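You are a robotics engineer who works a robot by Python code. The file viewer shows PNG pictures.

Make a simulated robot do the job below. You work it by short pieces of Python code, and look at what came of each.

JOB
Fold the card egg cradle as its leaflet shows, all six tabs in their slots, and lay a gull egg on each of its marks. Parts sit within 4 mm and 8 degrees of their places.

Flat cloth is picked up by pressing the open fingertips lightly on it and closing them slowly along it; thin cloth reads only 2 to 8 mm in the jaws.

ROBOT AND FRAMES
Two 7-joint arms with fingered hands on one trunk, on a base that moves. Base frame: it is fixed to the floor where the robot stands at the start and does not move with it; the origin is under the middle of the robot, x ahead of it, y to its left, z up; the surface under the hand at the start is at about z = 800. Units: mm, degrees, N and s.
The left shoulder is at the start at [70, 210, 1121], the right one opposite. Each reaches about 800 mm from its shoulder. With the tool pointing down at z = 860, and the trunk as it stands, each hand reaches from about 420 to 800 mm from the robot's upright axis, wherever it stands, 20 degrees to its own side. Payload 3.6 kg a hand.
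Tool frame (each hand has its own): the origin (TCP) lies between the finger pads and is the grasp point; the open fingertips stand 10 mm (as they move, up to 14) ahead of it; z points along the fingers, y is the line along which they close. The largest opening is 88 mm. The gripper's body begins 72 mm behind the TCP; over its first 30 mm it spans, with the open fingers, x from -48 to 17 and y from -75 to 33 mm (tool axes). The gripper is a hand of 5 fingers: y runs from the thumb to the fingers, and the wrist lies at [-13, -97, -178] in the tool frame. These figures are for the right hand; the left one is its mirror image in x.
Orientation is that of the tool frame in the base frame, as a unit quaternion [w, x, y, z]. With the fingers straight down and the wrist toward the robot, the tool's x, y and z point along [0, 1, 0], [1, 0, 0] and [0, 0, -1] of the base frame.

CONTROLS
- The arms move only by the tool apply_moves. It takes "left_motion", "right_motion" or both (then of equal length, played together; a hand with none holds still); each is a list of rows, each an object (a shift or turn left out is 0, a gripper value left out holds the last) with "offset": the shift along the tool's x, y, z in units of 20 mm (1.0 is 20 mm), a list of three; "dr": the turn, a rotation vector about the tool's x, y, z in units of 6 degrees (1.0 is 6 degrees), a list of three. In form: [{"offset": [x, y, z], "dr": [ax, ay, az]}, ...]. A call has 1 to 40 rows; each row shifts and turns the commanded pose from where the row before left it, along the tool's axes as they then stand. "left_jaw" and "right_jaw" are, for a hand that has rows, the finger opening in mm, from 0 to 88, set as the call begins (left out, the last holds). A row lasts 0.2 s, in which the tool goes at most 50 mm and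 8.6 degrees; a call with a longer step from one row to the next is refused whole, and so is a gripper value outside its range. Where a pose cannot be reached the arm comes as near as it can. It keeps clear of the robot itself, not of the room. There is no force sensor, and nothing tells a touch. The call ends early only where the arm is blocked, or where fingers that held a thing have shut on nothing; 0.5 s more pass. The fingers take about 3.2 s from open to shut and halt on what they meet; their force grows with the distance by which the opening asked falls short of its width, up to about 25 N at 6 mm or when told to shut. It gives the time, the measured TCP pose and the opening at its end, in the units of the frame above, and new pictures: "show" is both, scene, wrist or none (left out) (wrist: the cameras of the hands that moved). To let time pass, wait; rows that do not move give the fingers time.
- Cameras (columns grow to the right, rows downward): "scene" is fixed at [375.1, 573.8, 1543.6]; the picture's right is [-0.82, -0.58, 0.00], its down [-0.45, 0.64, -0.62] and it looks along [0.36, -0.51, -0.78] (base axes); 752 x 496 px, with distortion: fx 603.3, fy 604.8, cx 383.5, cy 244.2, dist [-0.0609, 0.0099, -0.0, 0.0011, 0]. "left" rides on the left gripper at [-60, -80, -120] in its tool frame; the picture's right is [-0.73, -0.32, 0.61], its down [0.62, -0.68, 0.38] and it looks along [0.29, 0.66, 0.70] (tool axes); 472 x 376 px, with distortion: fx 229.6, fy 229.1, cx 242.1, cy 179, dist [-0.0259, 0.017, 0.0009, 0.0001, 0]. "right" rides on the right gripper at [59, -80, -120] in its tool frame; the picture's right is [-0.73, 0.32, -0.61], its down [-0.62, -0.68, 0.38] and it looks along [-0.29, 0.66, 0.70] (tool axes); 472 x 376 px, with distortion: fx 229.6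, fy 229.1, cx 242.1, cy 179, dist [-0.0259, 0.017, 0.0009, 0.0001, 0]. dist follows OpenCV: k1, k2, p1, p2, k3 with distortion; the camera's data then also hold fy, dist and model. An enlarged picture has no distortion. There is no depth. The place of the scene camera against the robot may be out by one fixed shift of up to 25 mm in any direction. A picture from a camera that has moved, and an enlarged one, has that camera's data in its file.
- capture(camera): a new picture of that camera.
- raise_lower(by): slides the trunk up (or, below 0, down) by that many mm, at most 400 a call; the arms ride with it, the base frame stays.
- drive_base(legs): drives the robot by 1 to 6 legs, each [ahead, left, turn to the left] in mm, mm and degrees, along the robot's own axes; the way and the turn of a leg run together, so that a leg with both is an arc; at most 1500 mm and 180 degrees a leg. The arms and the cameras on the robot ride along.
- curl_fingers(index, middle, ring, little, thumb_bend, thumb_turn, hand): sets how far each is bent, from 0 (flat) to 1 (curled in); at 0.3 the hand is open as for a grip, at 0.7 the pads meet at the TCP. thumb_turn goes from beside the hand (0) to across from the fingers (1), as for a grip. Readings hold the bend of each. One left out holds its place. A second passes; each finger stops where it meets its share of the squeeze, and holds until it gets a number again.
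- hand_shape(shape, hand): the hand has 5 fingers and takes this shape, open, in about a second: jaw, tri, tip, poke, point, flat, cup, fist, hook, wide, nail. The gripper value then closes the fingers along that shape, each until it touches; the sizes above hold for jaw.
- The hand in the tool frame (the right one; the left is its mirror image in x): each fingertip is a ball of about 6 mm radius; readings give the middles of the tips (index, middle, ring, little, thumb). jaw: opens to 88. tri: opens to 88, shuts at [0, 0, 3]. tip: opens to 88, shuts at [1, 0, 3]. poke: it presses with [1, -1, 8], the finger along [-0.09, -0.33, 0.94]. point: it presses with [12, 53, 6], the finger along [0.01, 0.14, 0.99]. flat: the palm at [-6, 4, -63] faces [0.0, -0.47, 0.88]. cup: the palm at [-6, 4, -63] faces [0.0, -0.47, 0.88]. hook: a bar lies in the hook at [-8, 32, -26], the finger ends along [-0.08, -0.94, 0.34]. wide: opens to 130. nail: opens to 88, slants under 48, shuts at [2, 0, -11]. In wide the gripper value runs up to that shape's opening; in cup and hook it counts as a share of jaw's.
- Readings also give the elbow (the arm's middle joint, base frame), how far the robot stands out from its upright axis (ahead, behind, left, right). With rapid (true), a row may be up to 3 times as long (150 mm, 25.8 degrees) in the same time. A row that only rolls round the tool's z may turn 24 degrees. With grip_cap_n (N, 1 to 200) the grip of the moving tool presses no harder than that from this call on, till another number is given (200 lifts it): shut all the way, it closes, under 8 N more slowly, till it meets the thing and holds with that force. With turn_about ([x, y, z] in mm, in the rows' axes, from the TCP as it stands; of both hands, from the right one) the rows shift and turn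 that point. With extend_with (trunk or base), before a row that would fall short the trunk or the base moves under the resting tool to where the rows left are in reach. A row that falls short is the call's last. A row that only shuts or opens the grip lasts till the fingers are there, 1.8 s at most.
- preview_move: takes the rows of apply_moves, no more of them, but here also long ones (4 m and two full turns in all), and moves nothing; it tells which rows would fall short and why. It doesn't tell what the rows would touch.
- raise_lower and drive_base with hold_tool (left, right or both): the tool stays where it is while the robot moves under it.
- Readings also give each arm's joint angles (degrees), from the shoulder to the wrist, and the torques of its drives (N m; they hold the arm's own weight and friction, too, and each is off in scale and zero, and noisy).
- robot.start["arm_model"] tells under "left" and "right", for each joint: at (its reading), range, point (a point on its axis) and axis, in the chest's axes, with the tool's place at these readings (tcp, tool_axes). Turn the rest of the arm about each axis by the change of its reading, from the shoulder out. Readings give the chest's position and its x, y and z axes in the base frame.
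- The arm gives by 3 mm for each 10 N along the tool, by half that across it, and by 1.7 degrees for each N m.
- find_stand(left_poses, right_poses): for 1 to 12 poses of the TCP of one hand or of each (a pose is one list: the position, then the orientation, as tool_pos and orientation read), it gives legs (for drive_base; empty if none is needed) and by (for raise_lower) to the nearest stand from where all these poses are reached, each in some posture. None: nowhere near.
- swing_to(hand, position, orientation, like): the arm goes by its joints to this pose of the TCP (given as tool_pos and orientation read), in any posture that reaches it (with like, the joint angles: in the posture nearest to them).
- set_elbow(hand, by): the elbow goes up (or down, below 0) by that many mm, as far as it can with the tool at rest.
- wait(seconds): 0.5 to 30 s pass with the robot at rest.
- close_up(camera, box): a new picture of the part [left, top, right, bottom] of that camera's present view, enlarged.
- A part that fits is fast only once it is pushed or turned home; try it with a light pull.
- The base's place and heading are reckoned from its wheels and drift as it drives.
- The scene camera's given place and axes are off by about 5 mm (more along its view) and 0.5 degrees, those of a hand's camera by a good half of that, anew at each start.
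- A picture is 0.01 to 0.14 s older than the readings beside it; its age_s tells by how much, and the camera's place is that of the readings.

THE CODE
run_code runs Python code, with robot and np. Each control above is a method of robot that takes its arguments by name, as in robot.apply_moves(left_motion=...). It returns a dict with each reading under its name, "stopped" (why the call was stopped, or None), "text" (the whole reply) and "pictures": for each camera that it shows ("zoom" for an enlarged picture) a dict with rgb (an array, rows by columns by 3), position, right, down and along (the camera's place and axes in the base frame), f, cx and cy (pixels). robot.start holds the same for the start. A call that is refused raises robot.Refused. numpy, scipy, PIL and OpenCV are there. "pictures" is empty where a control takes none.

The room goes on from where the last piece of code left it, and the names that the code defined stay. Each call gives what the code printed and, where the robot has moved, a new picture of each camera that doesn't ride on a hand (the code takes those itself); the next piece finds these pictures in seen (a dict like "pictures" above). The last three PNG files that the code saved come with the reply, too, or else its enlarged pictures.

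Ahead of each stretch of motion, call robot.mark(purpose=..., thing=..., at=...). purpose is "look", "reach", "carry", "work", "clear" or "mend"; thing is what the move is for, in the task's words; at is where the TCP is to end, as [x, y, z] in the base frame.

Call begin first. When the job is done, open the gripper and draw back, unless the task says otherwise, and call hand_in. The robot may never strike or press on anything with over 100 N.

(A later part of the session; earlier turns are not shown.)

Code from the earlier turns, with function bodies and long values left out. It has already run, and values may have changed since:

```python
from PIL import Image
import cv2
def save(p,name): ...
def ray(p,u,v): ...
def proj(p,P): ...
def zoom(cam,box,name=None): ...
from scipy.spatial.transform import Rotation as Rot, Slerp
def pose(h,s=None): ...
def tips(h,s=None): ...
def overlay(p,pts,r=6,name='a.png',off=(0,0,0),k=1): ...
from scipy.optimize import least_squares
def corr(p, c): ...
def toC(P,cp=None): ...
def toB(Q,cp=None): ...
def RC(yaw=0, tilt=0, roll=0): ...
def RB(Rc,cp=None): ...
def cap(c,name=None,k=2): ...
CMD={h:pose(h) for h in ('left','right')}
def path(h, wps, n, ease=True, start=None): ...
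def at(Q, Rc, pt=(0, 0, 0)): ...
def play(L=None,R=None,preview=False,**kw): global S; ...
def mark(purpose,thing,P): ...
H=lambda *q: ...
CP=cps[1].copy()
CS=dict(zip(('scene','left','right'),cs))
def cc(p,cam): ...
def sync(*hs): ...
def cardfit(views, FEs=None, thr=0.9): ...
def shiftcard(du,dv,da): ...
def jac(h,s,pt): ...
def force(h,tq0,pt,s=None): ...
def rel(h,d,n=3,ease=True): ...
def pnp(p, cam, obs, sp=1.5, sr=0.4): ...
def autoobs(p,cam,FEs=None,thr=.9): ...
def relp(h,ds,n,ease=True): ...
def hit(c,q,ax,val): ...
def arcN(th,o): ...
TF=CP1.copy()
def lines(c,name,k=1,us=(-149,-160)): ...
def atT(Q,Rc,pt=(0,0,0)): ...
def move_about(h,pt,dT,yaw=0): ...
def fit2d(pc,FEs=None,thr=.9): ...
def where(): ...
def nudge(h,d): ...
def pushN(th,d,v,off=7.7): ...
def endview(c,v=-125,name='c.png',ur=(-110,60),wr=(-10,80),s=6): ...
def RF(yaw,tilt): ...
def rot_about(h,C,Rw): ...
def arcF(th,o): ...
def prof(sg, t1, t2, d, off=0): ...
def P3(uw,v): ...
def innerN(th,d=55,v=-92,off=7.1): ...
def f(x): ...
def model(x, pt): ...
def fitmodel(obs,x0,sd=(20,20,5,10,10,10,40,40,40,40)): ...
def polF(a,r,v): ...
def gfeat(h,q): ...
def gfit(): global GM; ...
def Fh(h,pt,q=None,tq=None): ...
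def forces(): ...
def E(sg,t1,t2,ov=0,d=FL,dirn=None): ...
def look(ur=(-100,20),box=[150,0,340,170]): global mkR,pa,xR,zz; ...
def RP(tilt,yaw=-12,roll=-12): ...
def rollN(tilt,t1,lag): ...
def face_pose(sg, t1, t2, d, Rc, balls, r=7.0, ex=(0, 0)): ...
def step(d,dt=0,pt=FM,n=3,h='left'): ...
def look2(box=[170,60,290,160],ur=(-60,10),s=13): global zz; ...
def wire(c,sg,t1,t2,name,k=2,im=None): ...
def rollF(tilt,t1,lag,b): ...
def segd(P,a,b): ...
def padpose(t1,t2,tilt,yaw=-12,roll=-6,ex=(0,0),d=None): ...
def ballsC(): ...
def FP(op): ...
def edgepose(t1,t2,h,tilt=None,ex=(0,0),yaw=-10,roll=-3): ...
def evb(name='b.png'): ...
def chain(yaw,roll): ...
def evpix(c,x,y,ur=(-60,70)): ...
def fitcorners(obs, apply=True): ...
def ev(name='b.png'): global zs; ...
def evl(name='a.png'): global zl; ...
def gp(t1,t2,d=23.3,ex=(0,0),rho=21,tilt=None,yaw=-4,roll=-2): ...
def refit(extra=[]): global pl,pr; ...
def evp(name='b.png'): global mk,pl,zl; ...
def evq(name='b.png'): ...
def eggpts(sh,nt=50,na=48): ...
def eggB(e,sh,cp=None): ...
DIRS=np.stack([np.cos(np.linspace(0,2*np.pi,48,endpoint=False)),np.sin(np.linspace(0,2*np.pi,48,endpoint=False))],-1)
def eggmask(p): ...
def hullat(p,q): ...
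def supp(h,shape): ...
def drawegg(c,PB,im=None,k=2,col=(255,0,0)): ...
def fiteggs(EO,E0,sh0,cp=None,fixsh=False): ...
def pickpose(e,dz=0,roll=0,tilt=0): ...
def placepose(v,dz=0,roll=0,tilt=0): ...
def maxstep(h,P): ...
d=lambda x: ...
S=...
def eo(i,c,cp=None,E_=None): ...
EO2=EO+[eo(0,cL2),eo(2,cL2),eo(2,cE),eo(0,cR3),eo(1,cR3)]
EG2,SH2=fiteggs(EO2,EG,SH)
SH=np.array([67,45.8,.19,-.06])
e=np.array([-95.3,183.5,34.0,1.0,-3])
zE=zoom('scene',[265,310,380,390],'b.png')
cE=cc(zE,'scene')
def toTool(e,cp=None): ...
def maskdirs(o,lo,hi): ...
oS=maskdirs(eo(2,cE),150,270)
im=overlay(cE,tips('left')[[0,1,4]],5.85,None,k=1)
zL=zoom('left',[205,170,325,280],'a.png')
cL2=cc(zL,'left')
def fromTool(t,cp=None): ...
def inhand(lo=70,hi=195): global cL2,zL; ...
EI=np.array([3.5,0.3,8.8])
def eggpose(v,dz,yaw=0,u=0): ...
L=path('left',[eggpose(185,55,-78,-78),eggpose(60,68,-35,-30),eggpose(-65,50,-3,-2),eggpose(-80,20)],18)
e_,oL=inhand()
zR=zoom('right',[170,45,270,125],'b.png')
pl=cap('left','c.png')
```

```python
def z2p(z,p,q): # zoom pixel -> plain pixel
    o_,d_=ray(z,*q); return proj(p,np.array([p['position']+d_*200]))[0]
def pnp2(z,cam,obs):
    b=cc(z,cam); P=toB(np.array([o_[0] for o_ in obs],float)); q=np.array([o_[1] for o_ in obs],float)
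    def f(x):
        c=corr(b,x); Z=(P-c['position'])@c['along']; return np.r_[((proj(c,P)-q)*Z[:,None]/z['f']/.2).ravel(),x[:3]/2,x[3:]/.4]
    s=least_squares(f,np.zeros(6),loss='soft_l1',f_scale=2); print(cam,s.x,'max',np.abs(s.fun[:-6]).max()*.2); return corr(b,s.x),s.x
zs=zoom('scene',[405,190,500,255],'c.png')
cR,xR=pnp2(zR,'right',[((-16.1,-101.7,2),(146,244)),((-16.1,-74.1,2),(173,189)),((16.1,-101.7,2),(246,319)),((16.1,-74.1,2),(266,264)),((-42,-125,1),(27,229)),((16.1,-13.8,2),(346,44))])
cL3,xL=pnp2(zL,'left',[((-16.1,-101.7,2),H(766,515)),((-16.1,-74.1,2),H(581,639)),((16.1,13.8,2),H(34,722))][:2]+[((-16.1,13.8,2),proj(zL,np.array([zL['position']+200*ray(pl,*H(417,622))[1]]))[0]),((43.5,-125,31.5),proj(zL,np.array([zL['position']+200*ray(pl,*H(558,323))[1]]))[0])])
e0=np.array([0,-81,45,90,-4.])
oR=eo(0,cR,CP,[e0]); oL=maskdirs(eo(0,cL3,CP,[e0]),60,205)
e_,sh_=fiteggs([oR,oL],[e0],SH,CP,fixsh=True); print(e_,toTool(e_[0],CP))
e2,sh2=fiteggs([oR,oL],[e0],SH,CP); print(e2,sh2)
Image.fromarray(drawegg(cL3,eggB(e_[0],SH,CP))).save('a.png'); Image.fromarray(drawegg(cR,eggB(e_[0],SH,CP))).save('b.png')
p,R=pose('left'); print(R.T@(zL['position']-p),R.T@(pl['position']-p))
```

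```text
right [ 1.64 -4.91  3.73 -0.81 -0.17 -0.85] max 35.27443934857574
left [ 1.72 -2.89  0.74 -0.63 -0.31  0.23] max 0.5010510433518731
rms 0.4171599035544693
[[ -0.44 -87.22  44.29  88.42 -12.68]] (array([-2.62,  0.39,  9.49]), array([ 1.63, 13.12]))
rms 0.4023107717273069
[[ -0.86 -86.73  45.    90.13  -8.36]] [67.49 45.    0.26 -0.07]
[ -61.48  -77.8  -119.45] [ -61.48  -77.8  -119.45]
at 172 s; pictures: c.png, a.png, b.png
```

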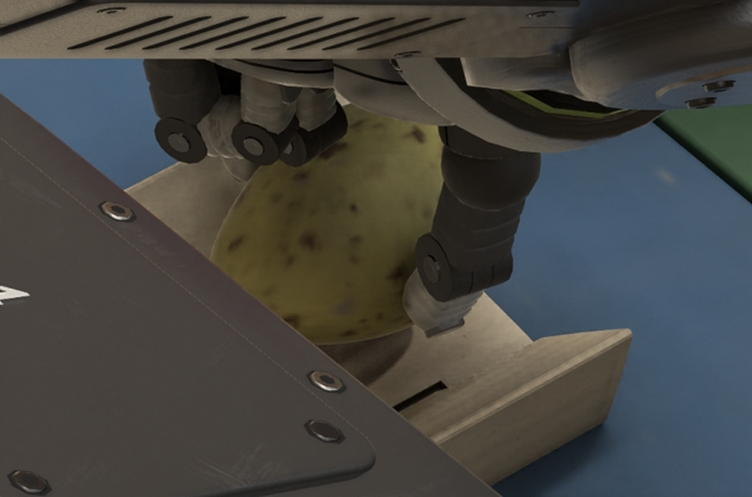

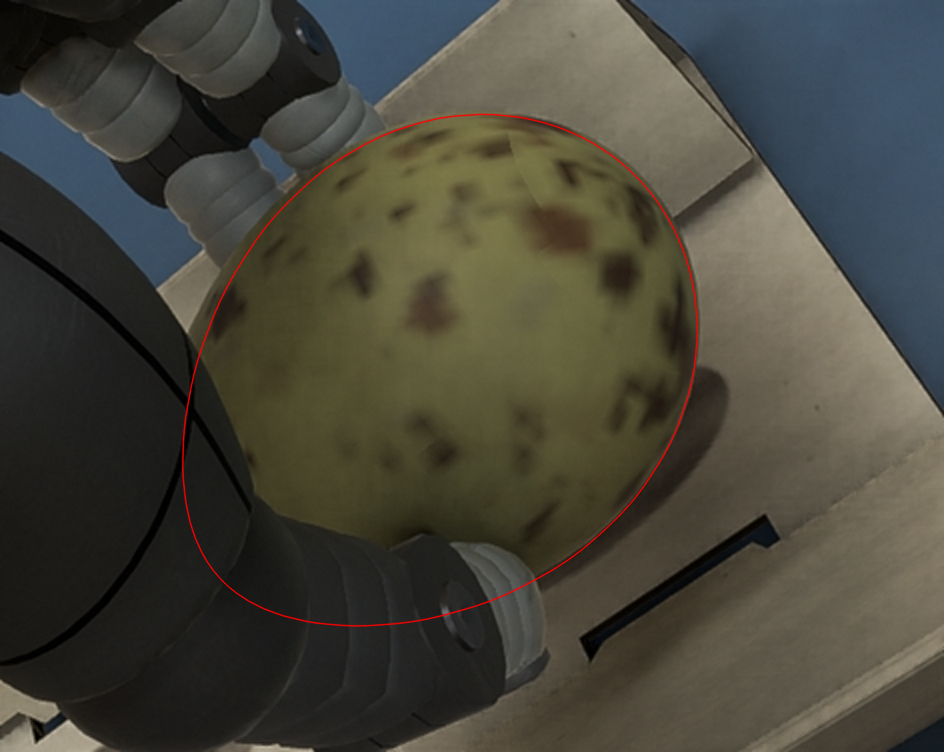

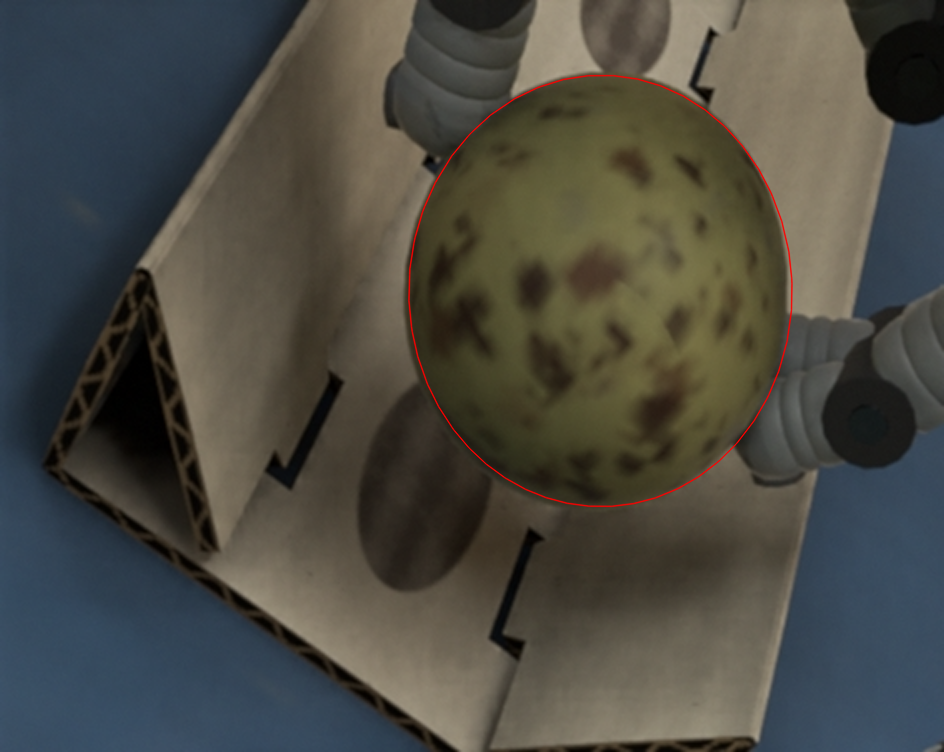

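```python
print(CS)
cR,xR=pnp2(zR,'right',[((-16.1,-101.7,2),(146,244)),((-16.1,-74.1,2),(173,189)),((16.1,-101.7,2),(246,319)),((16.1,-74.1,2),(266,264)),((-42,-125,1),(27,229)),((16.1,-13.8,2),(346,44)),((16.1,13.8,2),(354,15))])
cs_=cc(zs,'scene'); print(hit(cs_,(441,381),2,2),hit(cs_,(629,329),2,31.8),hit(cs_,(505,315),2,2))
oR=eo(0,cR,CP,[e0])
h=np.array([(254,173),(240,195),(226,218),(215,243),(211,262),(215,276),(320,343),(345,342),(375,338),(400,331)],float)
s_,ok=supp(h,(497,752)); a=np.degrees(np.arctan2(DIRS[:,1],DIRS[:,0]))%360; ok&=((a>=176)&(a<=212))|((a>=74)&(a<=86)); oS=(0,cs_,(s_,ok))
SHS=[]
for i in range(3):
    O=[(0,c,s) for j,c,s in EO2 if j==i]; e_,sh=fiteggs(O,[EG2[i]],SH); print(i,e_,sh); SHS.append(sh)
for O in ([oR,oL],[oR,oL,oS],[oR,oS]):
    e_,sh_=fiteggs(O,[e0],SHS[2],CP,fixsh=True); print(e_,toTool(e_[0],CP))
e2,sh2=fiteggs([oR,oL,oS,oS],[e0],SH,CP); print(e2,sh2)
Image.fromarray(drawegg(cL3,eggB(e2[0],sh2,CP))).save('a.png'); Image.fromarray(drawegg(cR,eggB(e2[0],sh2,CP))).save('b.png'); Image.fromarray(drawegg(cs_,eggB(e2[0],sh2,CP),k=1)).save('c.png')
```

```text
{'scene': array([ 10.74,   3.15, -20.13,   0.27,   0.24,   0.31]), 'left': array([-0.95, -0.09, -6.17,  0.18,  0.08, -0.21]), 'right': array([ 2.53,  2.04,  0.67, -0.18,  0.05,  0.04])}
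right [  1.38 -86.12   8.3  -16.2    0.02  -5.49] max 10.418353073429785
[ -16.52 -100.68    2.  ] [ -44.67 -123.55   31.8 ] [  -9.86 -123.43    2.  ]
rms 0.5934628544546247
0 [[ 91.12 187.5   33.81   1.22  -4.38]] [67.37 45.24  0.18 -0.06]
rms 0.348823691042617
1 [[ -2.63 186.24  33.68   1.19  -4.42]] [67.85 45.69  0.2  -0.04]
rms 0.9668499153767229
2 [[-95.99 184.29  32.39   2.34   4.08]] [66.05 45.97  0.21 -0.07]
rms 2.9566152157386143
[[ -3.69 -91.35  46.76  76.04 -39.38]] (array([-6.73, -2.87,  7.  ]), array([14.24, 39.75]))
rms 3.033252533727179
[[ -1.07 -89.3   47.09  59.95 -24.32]] (array([-4.67, -0.26,  6.68]), array([30.24, 24.58]))
rms 2.525442494987545
[[  0.56 -74.86  29.47  69.45 -50.56]] (array([ 9.63,  1.45, 24.4 ]), array([21.02, 50.89]))
rms 1.6839367016854312
[[ -4.04 -89.03  48.28  65.57 -31.65]] [73.55 39.2   0.15  0.71]
at 172 s; pictures: a.png, b.png, c.png
```

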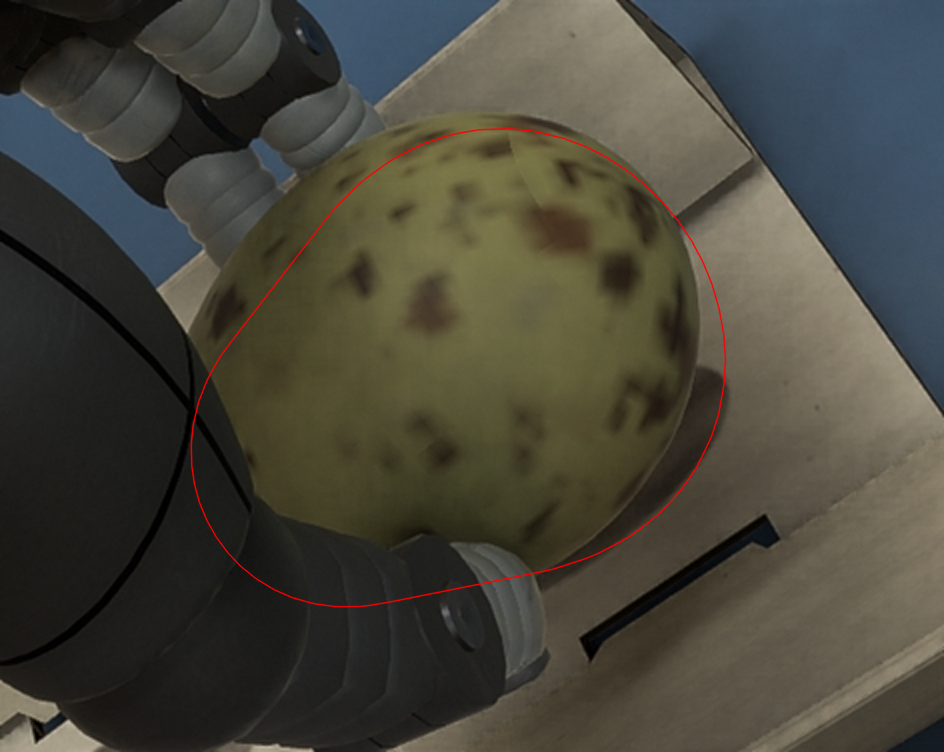

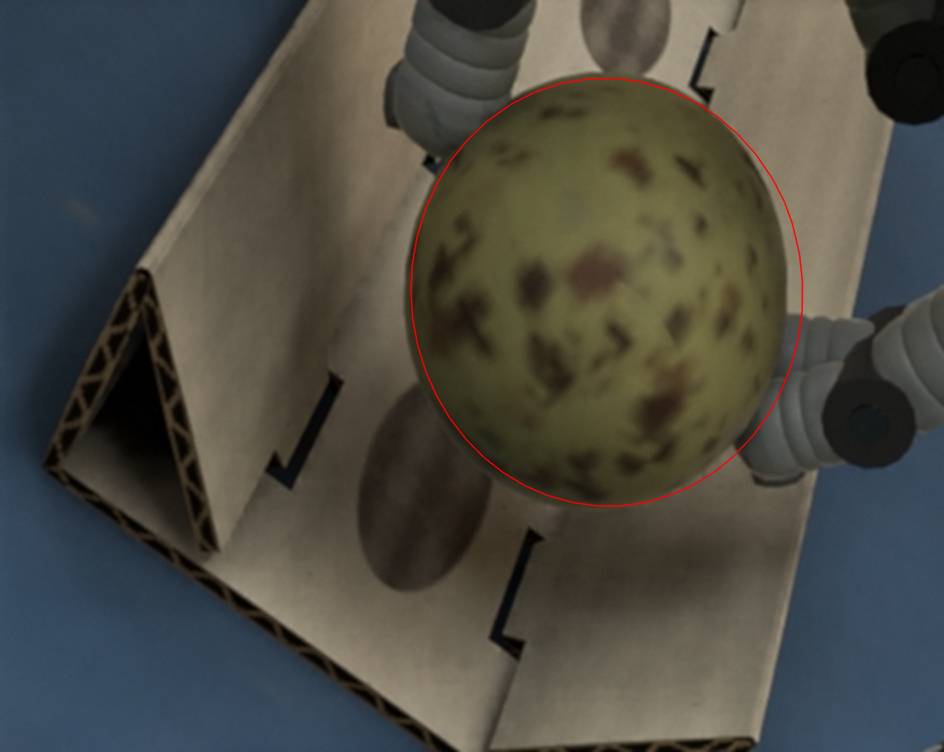

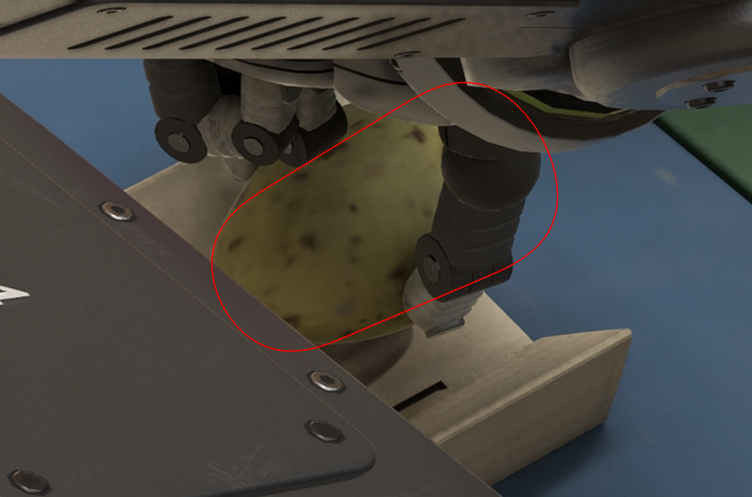

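```python
cR,xR=pnp2(zR,'right',[((-16.1,-101.7,2),(146,244)),((-16.1,-74.1,2),(173,189)),((16.1,-101.7,2),(246,319)),((16.1,-74.1,2),(266,264)),((-42,-125,1),(27,229)),((16.1,74.1,2),(346,44)),((16.1,101.7,2),(354,15)),((-43.8,-125,31.3),(73,136))])
def scc(z):
    c=dict(cc(z,'scene')); c['position']=c['position']+toB([0,-1.1,0])-toB([0,0,0]); return c
cs_=scc(zs); oS=(0,cs_,(s_,ok)); oR=eo(0,cR,CP,[e0])
SH=np.array([67.3,45.6,.2,-.055])
for O in ([oR,oL],[oR,oL,oS],[oR,oS],[oL,oS]):
    e_,sh_=fiteggs(O,[e0],SH,CP,fixsh=True); print(e_,toTool(e_[0],CP))
e2,sh2=fiteggs([oR,oL,oS,oS],[e0],SH,CP); print(e2,sh2)
Image.fromarray(drawegg(cL3,eggB(e2[0],sh2,CP))).save('a.png'); Image.fromarray(drawegg(cR,eggB(e2[0],sh2,CP))).save('b.png'); Image.fromarray(drawegg(cs_,eggB(e2[0],sh2,CP),k=1)).save('c.png')
```

```text
right [-0.16  2.56  0.77  0.3   0.08  0.  ] max 0.7450724593684744
rms 0.21847476216827408
[[ -0.08 -86.63  45.32  89.18  -4.13]] (array([-2.02,  0.75,  8.46]), array([0.83, 4.58]))
rms 0.2630064402700018
[[  0.03 -86.55  45.29  88.44  -3.83]] (array([-1.94,  0.86,  8.49]), array([1.57, 4.28]))
rms 0.2446553816132541
[[ -0.02 -86.09  45.02  88.7   -3.  ]] (array([-1.49,  0.81,  8.76]), array([1.31, 3.44]))
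rms 0.2778772911450138
[[  0.19 -86.62  45.18  87.76  -5.66]] (array([-2.01,  1.01,  8.6 ]), array([2.26, 6.1 ]))
rms 0.19199057556686516
[[  0.09 -86.87  44.83  88.2   -6.86]] [66.88 46.07  0.15 -0.03]
at 172 s; pictures: a.png, b.png, c.png
```

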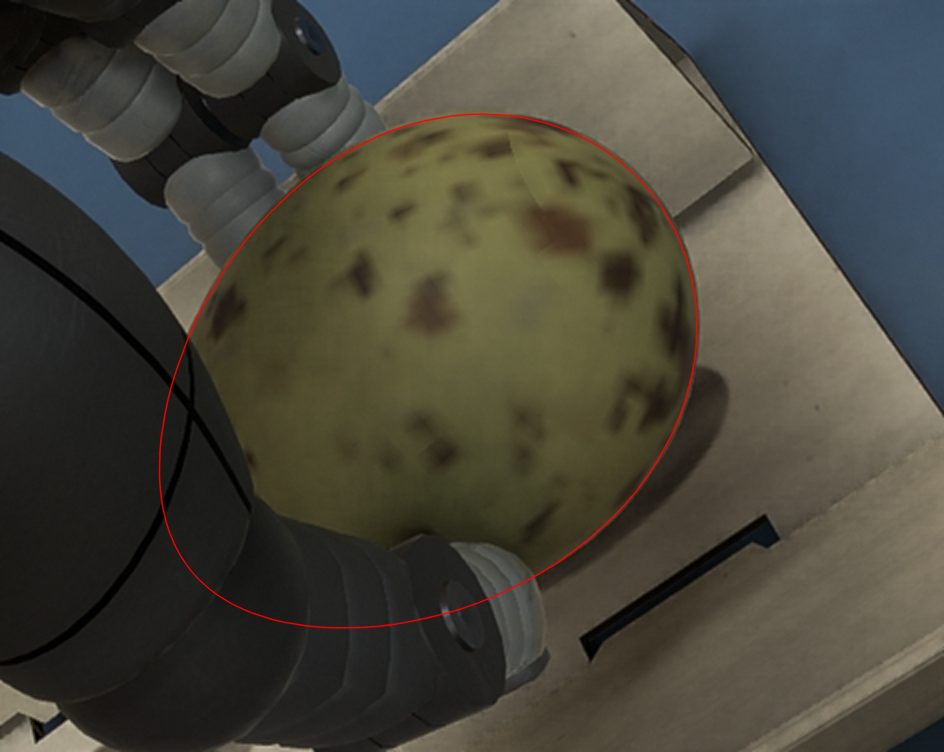

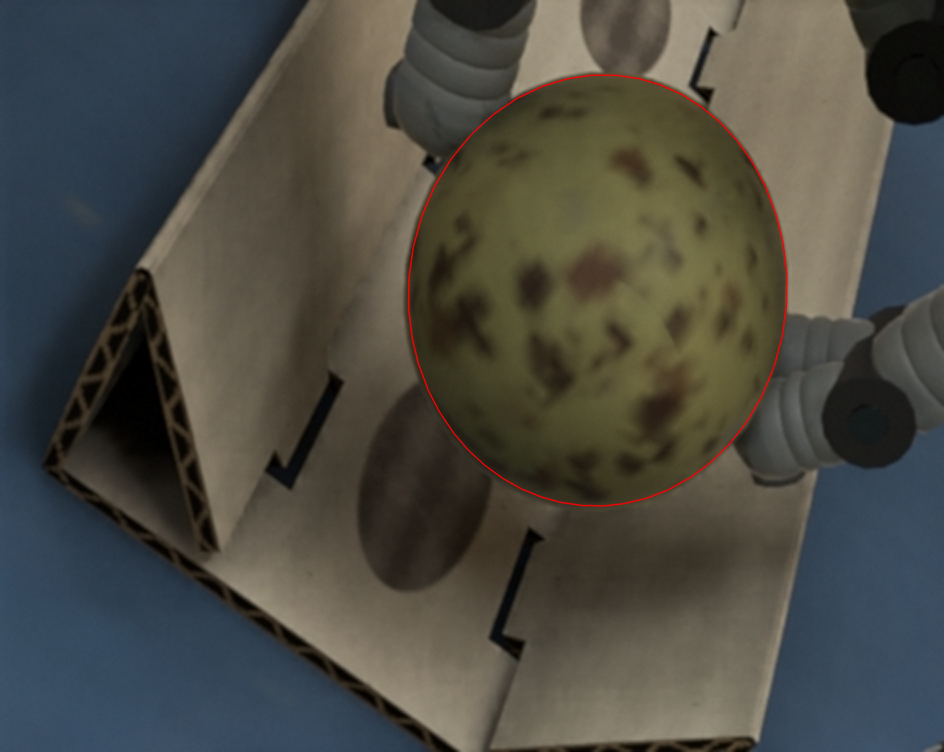

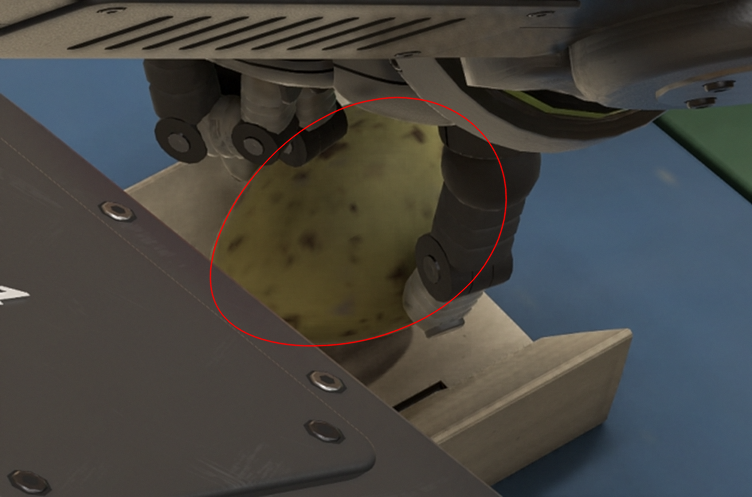

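```python
def eggmove(d,dyaw=0,n=5,pt=np.array([1,0.5,8.6])):
    p,R=CMD['left']; c=p+R@pt; Rn=Rot.from_euler('z',dyaw,degrees=True).as_matrix()@R
    return path('left',[(c+toB(d)-toB([0,0,0])-Rn@pt,Rn)],n)
play(eggmove([0,6.0,-18.8],1.5))
zR=zoom('right',[170,45,270,125],'b.png'); zL=zoom('left',[195,150,365,320],'a.png'); zs=zoom('scene',[405,200,500,265],'c.png')
```

```text
left tcp [ -0.08 -79.35  32.7 ] err [ 0.2  -1.84 -2.3 ] rot [0.31 0.36 0.11] w 39.7
   idx [ 26.   -87.    29.41] [-8.3, 25.9, 3.1] thb [-28.35 -81.43  30.54] [-1.4, -28.3, 2.3]
   q [84.0, 5.7, -117.4, 103.6, 38.9, -75.5, 112.7] tq [14.01, -0.32, 4.52, 0.77, -0.51, -0.1, 0.0]
right tcp [  30.95 -269.5    61.9 ] err [ 2.19 -2.04  0.  ] rot [-0.08  0.14  0.  ] w 38.8
   idx [  36.77 -190.16   83.05] [9.0, 79.8, -18.1] thb [  21.15 -241.68   85.18] [14.9, 26.4, -22.2]
   q [74.3, 68.5, -98.4, 100.6, 116.4, -43.2, -62.1] tq [8.76, 1.93, 4.81, 1.19, 0.39, 0.12, 0.13]
at 174 s; pictures: scene, b.png, a.png, c.png
```

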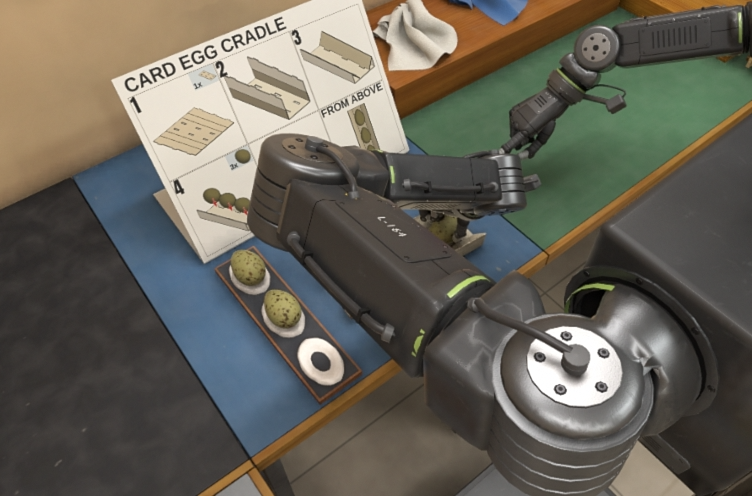

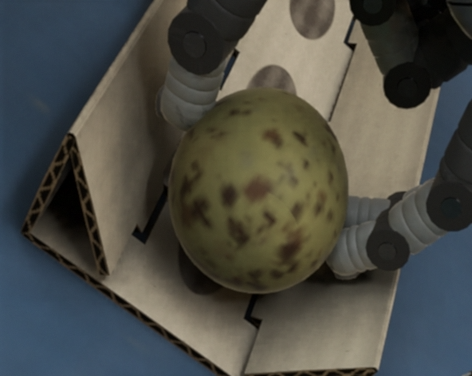

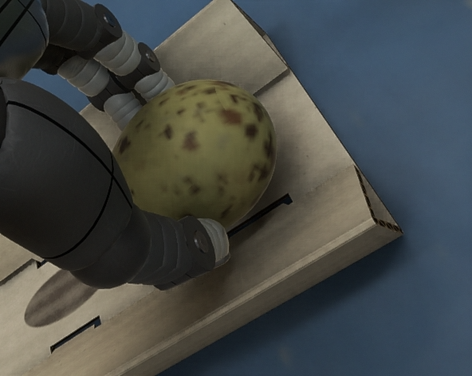

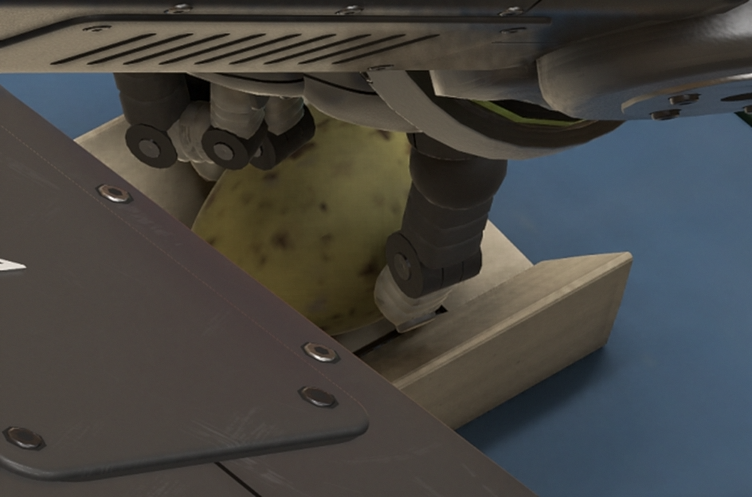

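```python
AX=lambda p:np.stack([p['right'],p['down'],p['along']],1)
pr=cap('right'); RTRUE=(cR['position'].copy(),AX(cR)@AX(zR).T@AX(pr))
def rcc(z):
    p=cap('right'); B=RTRUE[1]@AX(p).T@AX(z); c=dict(z); c['position']=RTRUE[0]; c['right'],c['down'],c['along']=B.T; return c
cR2=rcc(zR); e0=np.array([0,-80.5,26,90,-4.])
cL3,xL=pnp2(zL,'left',[((-16.1,-101.7,2),(287,193)),((-16.1,-13.8,2),(97,315)),((-16.1,13.8,2),(50,346)),((-44,-125,31.5),(402,233)),((16.1,-13.8,2),(57,257))][:4])
oR=eo(0,cR2,CP,[e0]); oL=maskdirs(eo(0,cL3,CP,[e0]),60,205)
for O in ([oR],[oL],[oR,oL]):
    e_,sh_=fiteggs(O,[e0],SH,CP,fixsh=True); print(e_,toTool(e_[0],CP))
forces()
```

```text
left [-0.78 -5.74 10.94 -2.76  0.03 -0.01] max 3.7547373931303945
rms 0.2304995545751013
[[  0.12 -81.45  25.78  89.67  -4.83]] (array([-2.15,  0.18,  6.9 ]), array([1.75, 5.17]))
rms 0.13217149443846818
[[  4.17 -75.06  19.22  97.64  -0.19]] (array([ 4.11,  4.42, 13.49]), array([-6.25,  0.58]))
rms 0.7277629336672422
[[  0.82 -76.52  23.16  96.15  -4.53]] (array([2.75, 1.01, 9.55]), array([-4.73,  4.91]))
F left [-0.01 -0.13 -0.45] F right [ 0.42  0.52 -0.12]
at 174 s; pictures: none, as the robot has not moved
```

```python
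cL3,xL=pnp2(zL,'left',[((-16.1,-101.7,2),(287,193)),((-16.1,-13.8,2),(97,315)),((-16.1,13.8,2),(50,346)),((-43,-125,0.3),(402,233)),((-44,-125,31.5),(375,221))])
oL=maskdirs(eo(0,cL3,CP,[e0]),60,205)
for O in ([oL],[oR,oL]):
    e_,sh_=fiteggs(O,[e0],SH,CP,fixsh=True); print(e_,toTool(e_[0],CP))
```

```text
left [-1.28 -2.77 -1.38 -0.53  0.53  0.08] max 0.45054299580926305
rms 0.1357520030359486
[[ -0.8  -81.03  27.5   95.83  -1.38]] (array([-1.69, -0.74,  5.19]), array([-4.43,  1.76]))
rms 0.32791980863676284
[[  0.12 -81.01  25.59  92.29  -6.33]] (array([-1.7 ,  0.19,  7.09]), array([-0.87,  6.69]))
at 174 s; pictures: none, as the robot has not moved
```

```python
play(eggmove([0,0.7,-1.4],0,1))
def meas(v,box,w=25,name='b.png'):
    global zR,cR2,oR
    zR=zoom('right',box); cR2=rcc(zR); e0=np.array([0,v,w,90,-4.]); oR=eo(0,cR2,CP,[e0]); e_=fiteggs([oR],[e0],SH,CP,fixsh=True)[0][0]; print('egg',e_)
    Image.fromarray(drawegg(cR2,eggB(e_,SH,CP))).save(name); return e_
meas(-80,[170,45,270,125],name='a.png'); forces()
mark('clear','gull egg',eggpose(-80,60)[0])
play([CMD['left']]*3,left_jaw=50); print(S['left_fingertips'])
meas(-80,[170,45,270,125]); zL=zoom('left',[195,150,365,320],'c.png')
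```

```text
left tcp [  1.26 -77.    33.8 ] err [ 1.54 -0.19  0.2 ] rot [0.31 0.36 0.11] w 39.1
   idx [ 27.34 -84.65  30.51] [-8.3, 25.9, 3.1] thb [-26.45 -77.66  30.95] [0.0, -27.7, 3.0]
   q [84.0, 6.0, -117.5, 103.7, 38.7, -75.4, 112.6] tq [12.71, -0.62, 4.45, 1.08, -0.6, -0.09, 0.1]
right tcp [  30.95 -269.5    61.9 ] err [ 2.19 -2.04  0.  ] rot [-0.08  0.14  0.  ] w 38.8
   idx [  36.77 -190.16   83.05] [9.0, 79.8, -18.1] thb [  21.15 -241.68   85.18] [14.9, 26.4, -22.2]
   q [74.3, 68.5, -98.4, 100.6, 116.4, -43.2, -62.1] tq [9.13, 2.03, 5.21, 1.28, 0.45, 0.18, 0.11]
rms 0.20914128274579485
egg [  0.82 -80.38  25.73  89.6   -5.06]
F left [-0.23  0.45  0.52] F right [ 0.43  0.79 -1.04]
left tcp [  1.19 -76.82  33.7 ] err [ 1.46 -0.01  0.1 ] rot [0.31 0.36 0.11] w 50.4
   idx [ 32.46 -84.14  30.48] [-8.1, 31.1, 3.0] thb [-30.61 -77.77  30.77] [-0.2, -31.8, 3.1]
   q [84.0, 6.0, -117.5, 103.7, 38.7, -75.4, 112.6] tq [13.2, -0.73, 4.49, 0.87, -0.53, -0.13, 0.05]
right tcp [  30.92 -269.41   61.9 ] err [ 2.16 -1.95  0.  ] rot [-0.08  0.14  0.  ] w 38.8
   idx [  36.73 -190.06   83.05] [9.0, 79.8, -18.1] thb [  21.11 -241.59   85.18] [14.9, 26.4, -22.2]
   q [74.3, 68.5, -98.4, 100.6, 116.4, -43.2, -62.1] tq [8.97, 1.98, 5.16, 1.21, 0.46, 0.22, 0.1]
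[[-8.1, 31.1, 3.0], [7.1, 30.8, 3.3], [21.3, -6.0, -50.2], [30.0, -5.0, -55.0], [-0.2, -31.8, 3.1]]
rms 0.1531306648354156
egg [  3.25 -80.44  25.45  89.58  -4.06]
at 176 s; pictures: scene, a.png, b.png, c.png
```

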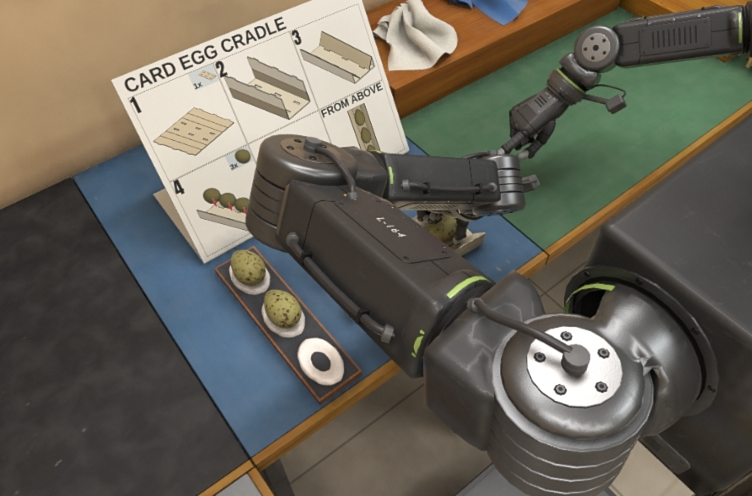

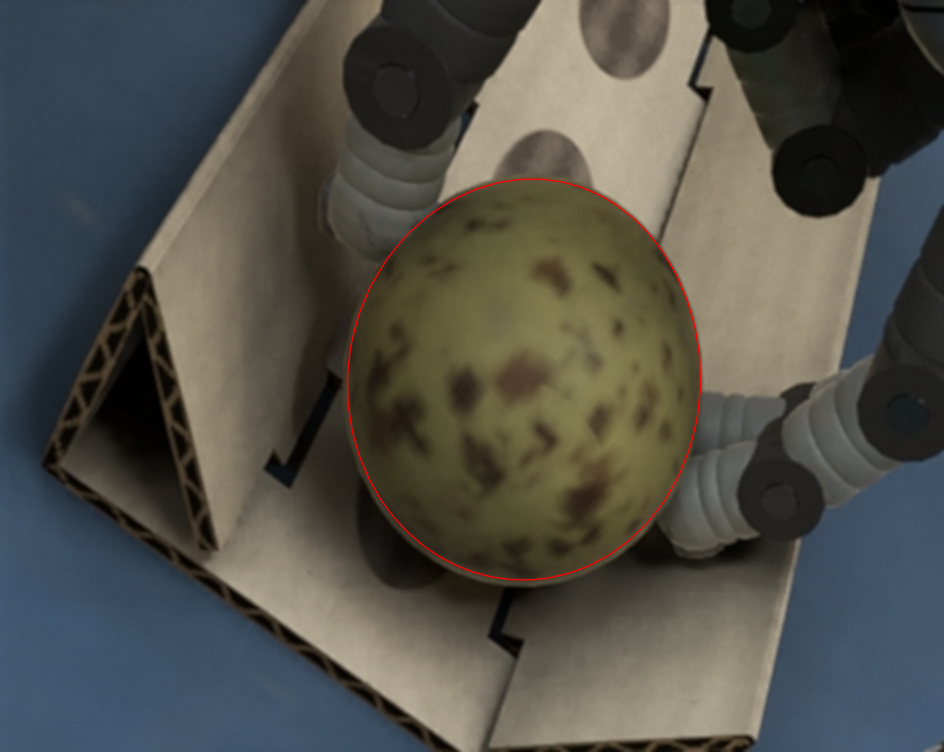

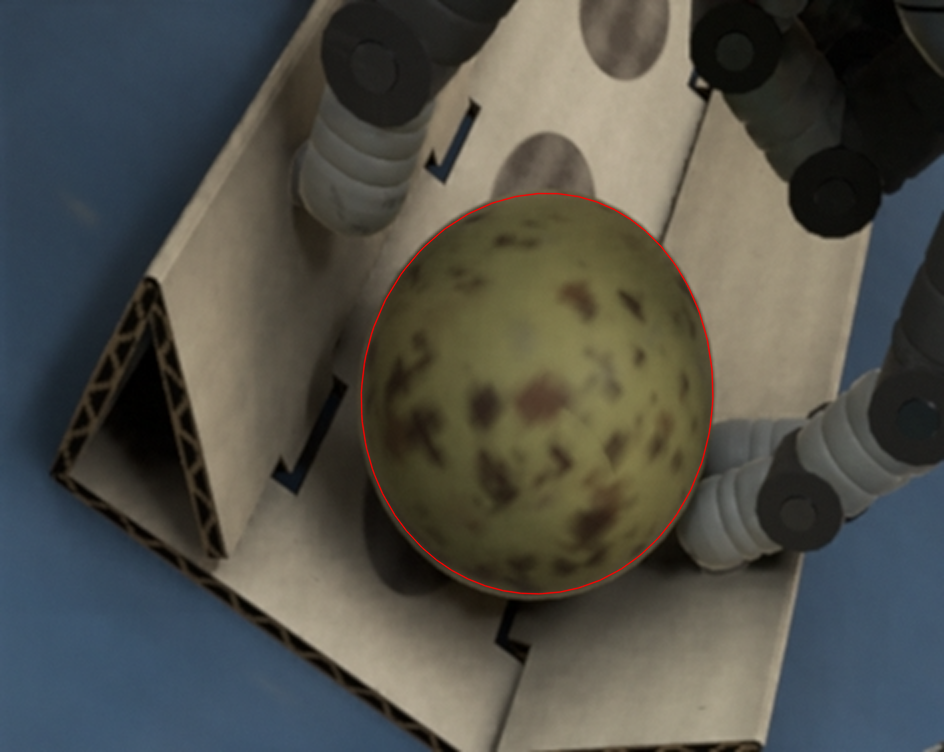

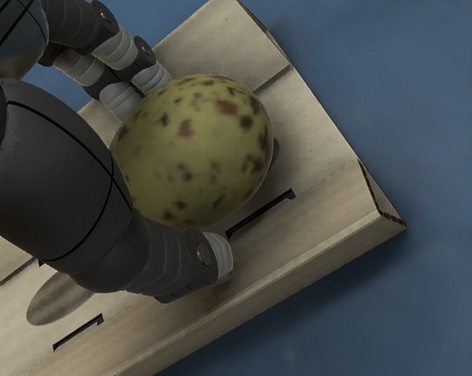

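```python
play(rel('left',[-0.5,0,35],5))
meas(-80,[170,45,270,125]); save(zR,'a.png'); zL=zoom('left',[195,150,365,320],'c.png')
```

```text
left tcp [ -0.77 -77.58  68.4 ] err [ 0.01 -0.77 -0.2 ] rot [0.31 0.36 0.11] w 50.3
   idx [ 30.5  -84.91  65.18] [-8.1, 31.1, 3.0] thb [-32.57 -78.54  65.47] [-0.2, -31.8, 3.1]
   q [91.2, 5.4, -118.1, 107.2, 44.7, -74.8, 114.4] tq [13.7, -0.73, 4.35, 0.51, -0.41, -0.1, 0.08]
right tcp [  30.92 -269.41   61.8 ] err [ 2.16 -1.95 -0.1 ] rot [-0.08  0.14  0.  ] w 38.8
   idx [  36.73 -190.06   82.95] [9.0, 79.8, -18.1] thb [  21.11 -241.59   85.08] [14.9, 26.4, -22.2]
   q [74.2, 68.4, -98.4, 100.5, 116.5, -43.1, -62.2] tq [9.44, 2.19, 4.96, 1.68, 0.39, 0.12, 0.16]
rms 0.09793030373427761
egg [  3.24 -80.18  25.49  90.64  -4.06]
at 177 s; pictures: scene, b.png, a.png, c.png
```

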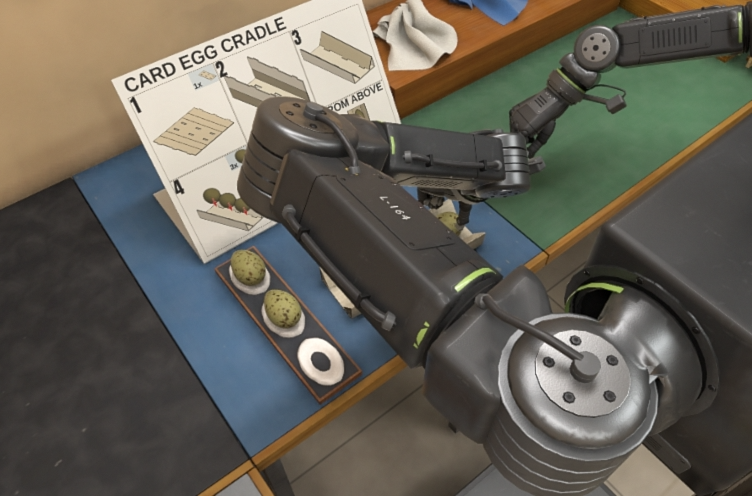

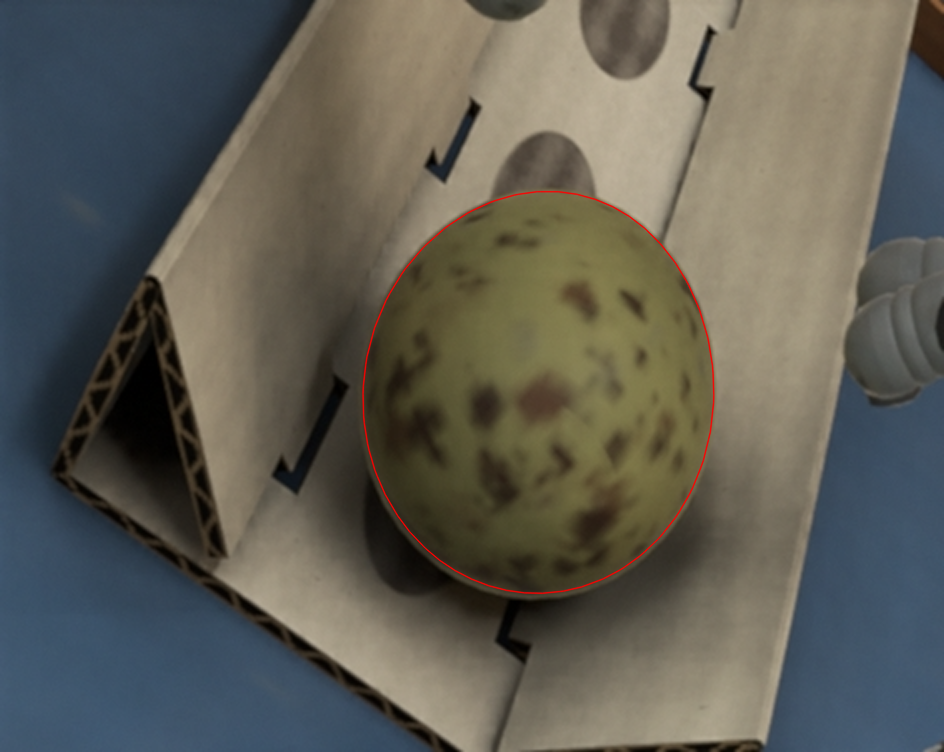

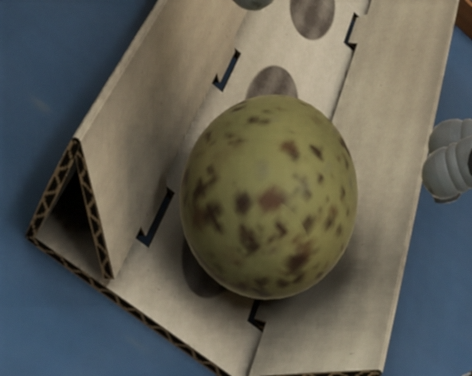

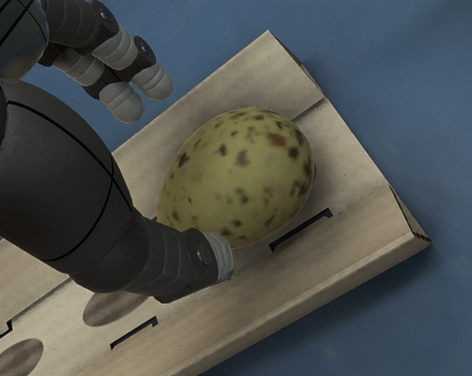

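```python
REF=dict(cR); CPREF=np.array(CP,float).copy()
FEAT=[(-16.1,-101.7,2),(-16.1,-74.1,2),(-42,-125,1),(-43.8,-125,31.3),(-22,-125,5),(16.1,74.1,2),(16.1,101.7,2),(16.1,-101.7,2)]
def track():
    z=rcc(zoom('right',[170,45,270,125])); g0=cv2.cvtColor(REF['rgb'],cv2.COLOR_RGB2GRAY); g1=cv2.cvtColor(z['rgb'],cv2.COLOR_RGB2GRAY); ob=[]
    g0=cv2.copyMakeBorder(g0,40,40,40,40,cv2.BORDER_REPLICATE); g1=cv2.copyMakeBorder(g1,40,40,40,40,cv2.BORDER_REPLICATE)
    for P in FEAT:
        q=proj(REF,toB([P],CPREF))[0]; x,y=np.round(q).astype(int)+40; t=g0[y-10:y+11,x-10:x+11]; r=cv2.matchTemplate(g1[y-28:y+29,x-28:x+29],t,cv2.TM_CCOEFF_NORMED); a,b=np.unravel_index(r.argmax(),r.shape)
        if r.max()<.93 or min(a,b)==0 or max(a,b)==36: continue
        sp=lambda x,y,z:0.5*(x-z)/(x-2*y+z); dq=np.array([b-18+sp(*r[a,b-1:b+2]),a-18+sp(*r[a-1:a+2,b])]); ob.append((z,q+dq,P))
    print(len(ob)); fitcorners(ob)
track()
e1=meas(-80,[170,45,270,125])
cL3,xL=pnp2(zL,'left',[((-16.1,-101.7,2),(328,208)),((-16.1,-74.1,2),(269,245)),((-16.1,-13.8,2),(155,316)),((-16.1,13.8,2),(109,344)),((-43,-125,0.3),(432,243))])
oL=maskdirs(eo(0,cL3,CP,[e1]),85,175)
for O in ([oL],[oR,oL]): print(fiteggs(O,[e1],SH,CP,fixsh=True)[0])
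```

```text
7
shift [0.41 0.12 0.35] res [ 0.02 -0.12  0.05  0.14 -0.01 -0.03 -0.03 -0.01 -0.05 -0.1   0.01  0.27  0.01 -0.14]
card in table frame [-28.11 -20.51   0.  ] -3.8453181698837824
rms 0.09657116041832446
egg [  2.31 -80.61  25.64  90.16  -3.94]
left [-1.22  0.02 -2.04  0.17  0.17 -0.17] max 0.26346044734317836
rms 0.15000112626757037
[[  1.96 -79.27  27.38  91.2   -3.9 ]]
rms 0.37078256653353414
[[  2.8  -78.85  24.88  91.27  -2.66]]
at 177 s; pictures: b.png
```

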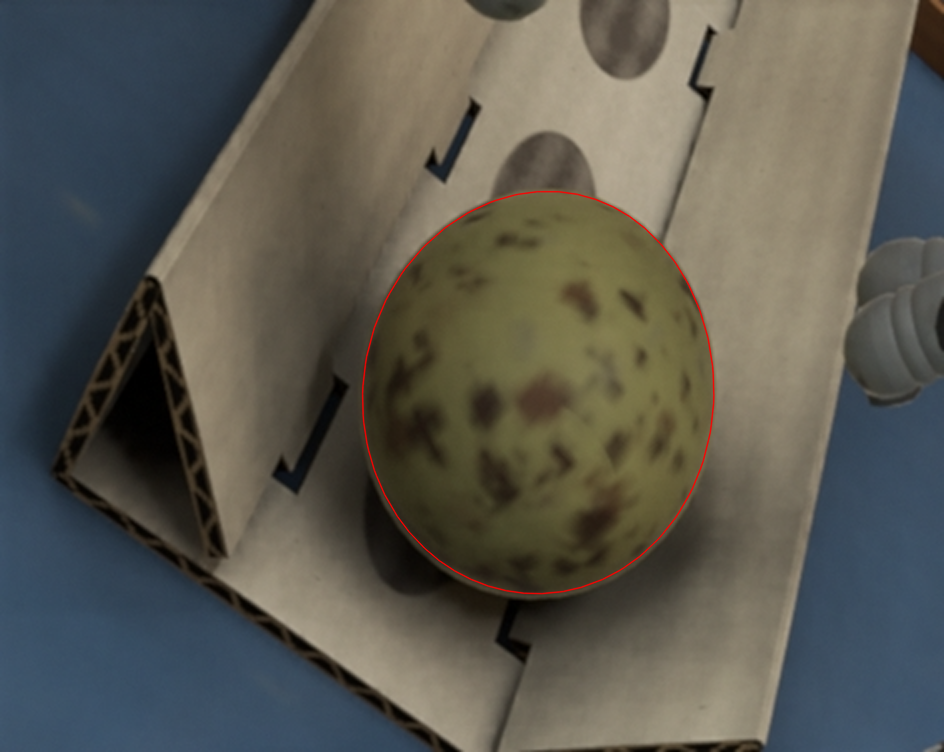

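```python
e=np.array([-1.0,185.3,33.6,1.2,-4])
L=path('left',[eggpose(-55,58,-5),eggpose(60,72,-42,4),eggpose(185,68,-80,7),pickpose(e,45)],17); print(maxstep('left',L))
mark('reach','gull egg',pickpose(e)[0])
play(L,left_jaw=66)
zL=zoom('left',[200,170,360,310]); cL2=cc(zL,'left')
o_=maskdirs(eo(0,cL2,TF,[e]),85,175); e_=fiteggs([o_],[e],SH,fixsh=True)[0][0]; print(e_,toTool(e_))
Image.fromarray(drawegg(cL2,eggB(e,SH),drawegg(cL2,eggB(e_,SH)),col=(0,255,0))).save('a.png')
p,R=pose('left'); print(R.T@(zL['position']-p)); p,R=CMD['left']; print(R.T@(zL['position']-p))
zs=zoom('scene',[405,195,500,260]); cs_=scc(zs); e_s=fiteggs([eo(0,cs_,CP,[e1]),oR],[e1],SH,CP,fixsh=True)[0][0]; print('egg1',e_s); Image.fromarray(drawegg(cs_,eggB(e_s,SH,CP),k=1)).save('b.png')
```

```text
(np.float64(20.69073485953645), np.float64(5.524237917160439))
left tcp [ 10.02 206.46  89.4 ] err [ 1.26 -0.31  3.8 ] rot [ 0.21 -0.15 -0.21] w 66.7
   idx [  5.17 167.46  86.58] [-8.4, 38.4, 2.7] thb [  5.88 247.06  86.05] [-0.4, -40.8, 3.5]
   q [93.7, 57.9, -117.4, 95.9, 128.6, -47.9, -73.4] tq [11.81, -1.24, 4.95, -0.04, 0.21, 0.04, 0.03]
right tcp [  28.81 -268.98   62.2 ] err [ 2.08 -1.24  0.3 ] rot [0.03 0.11 0.11] w 38.8
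   idx [  35.26 -189.64   83.19] [9.0, 79.8, -18.1] thb [  19.23 -241.03   85.42] [14.9, 26.4, -22.2]
   q [74.9, 68.6, -98.9, 100.6, 116.7, -43.2, -62.2] tq [8.94, 2.17, 5.25, 1.1, 0.44, 0.17, 0.14]
rms 0.15454978828861216
[ -1.74 185.79  34.72   0.95  -4.37] (array([ 2.69, -0.72, 54.68]), array([0.47, 4.22]))
[ -58.67  -76.66 -117.77]
[ -57.42  -75.59 -122.  ]
rms 0.3578660296743975
egg1 [  2.85 -78.8   24.7   88.99  -4.67]
at 181 s; pictures: scene, a.png, b.png
```

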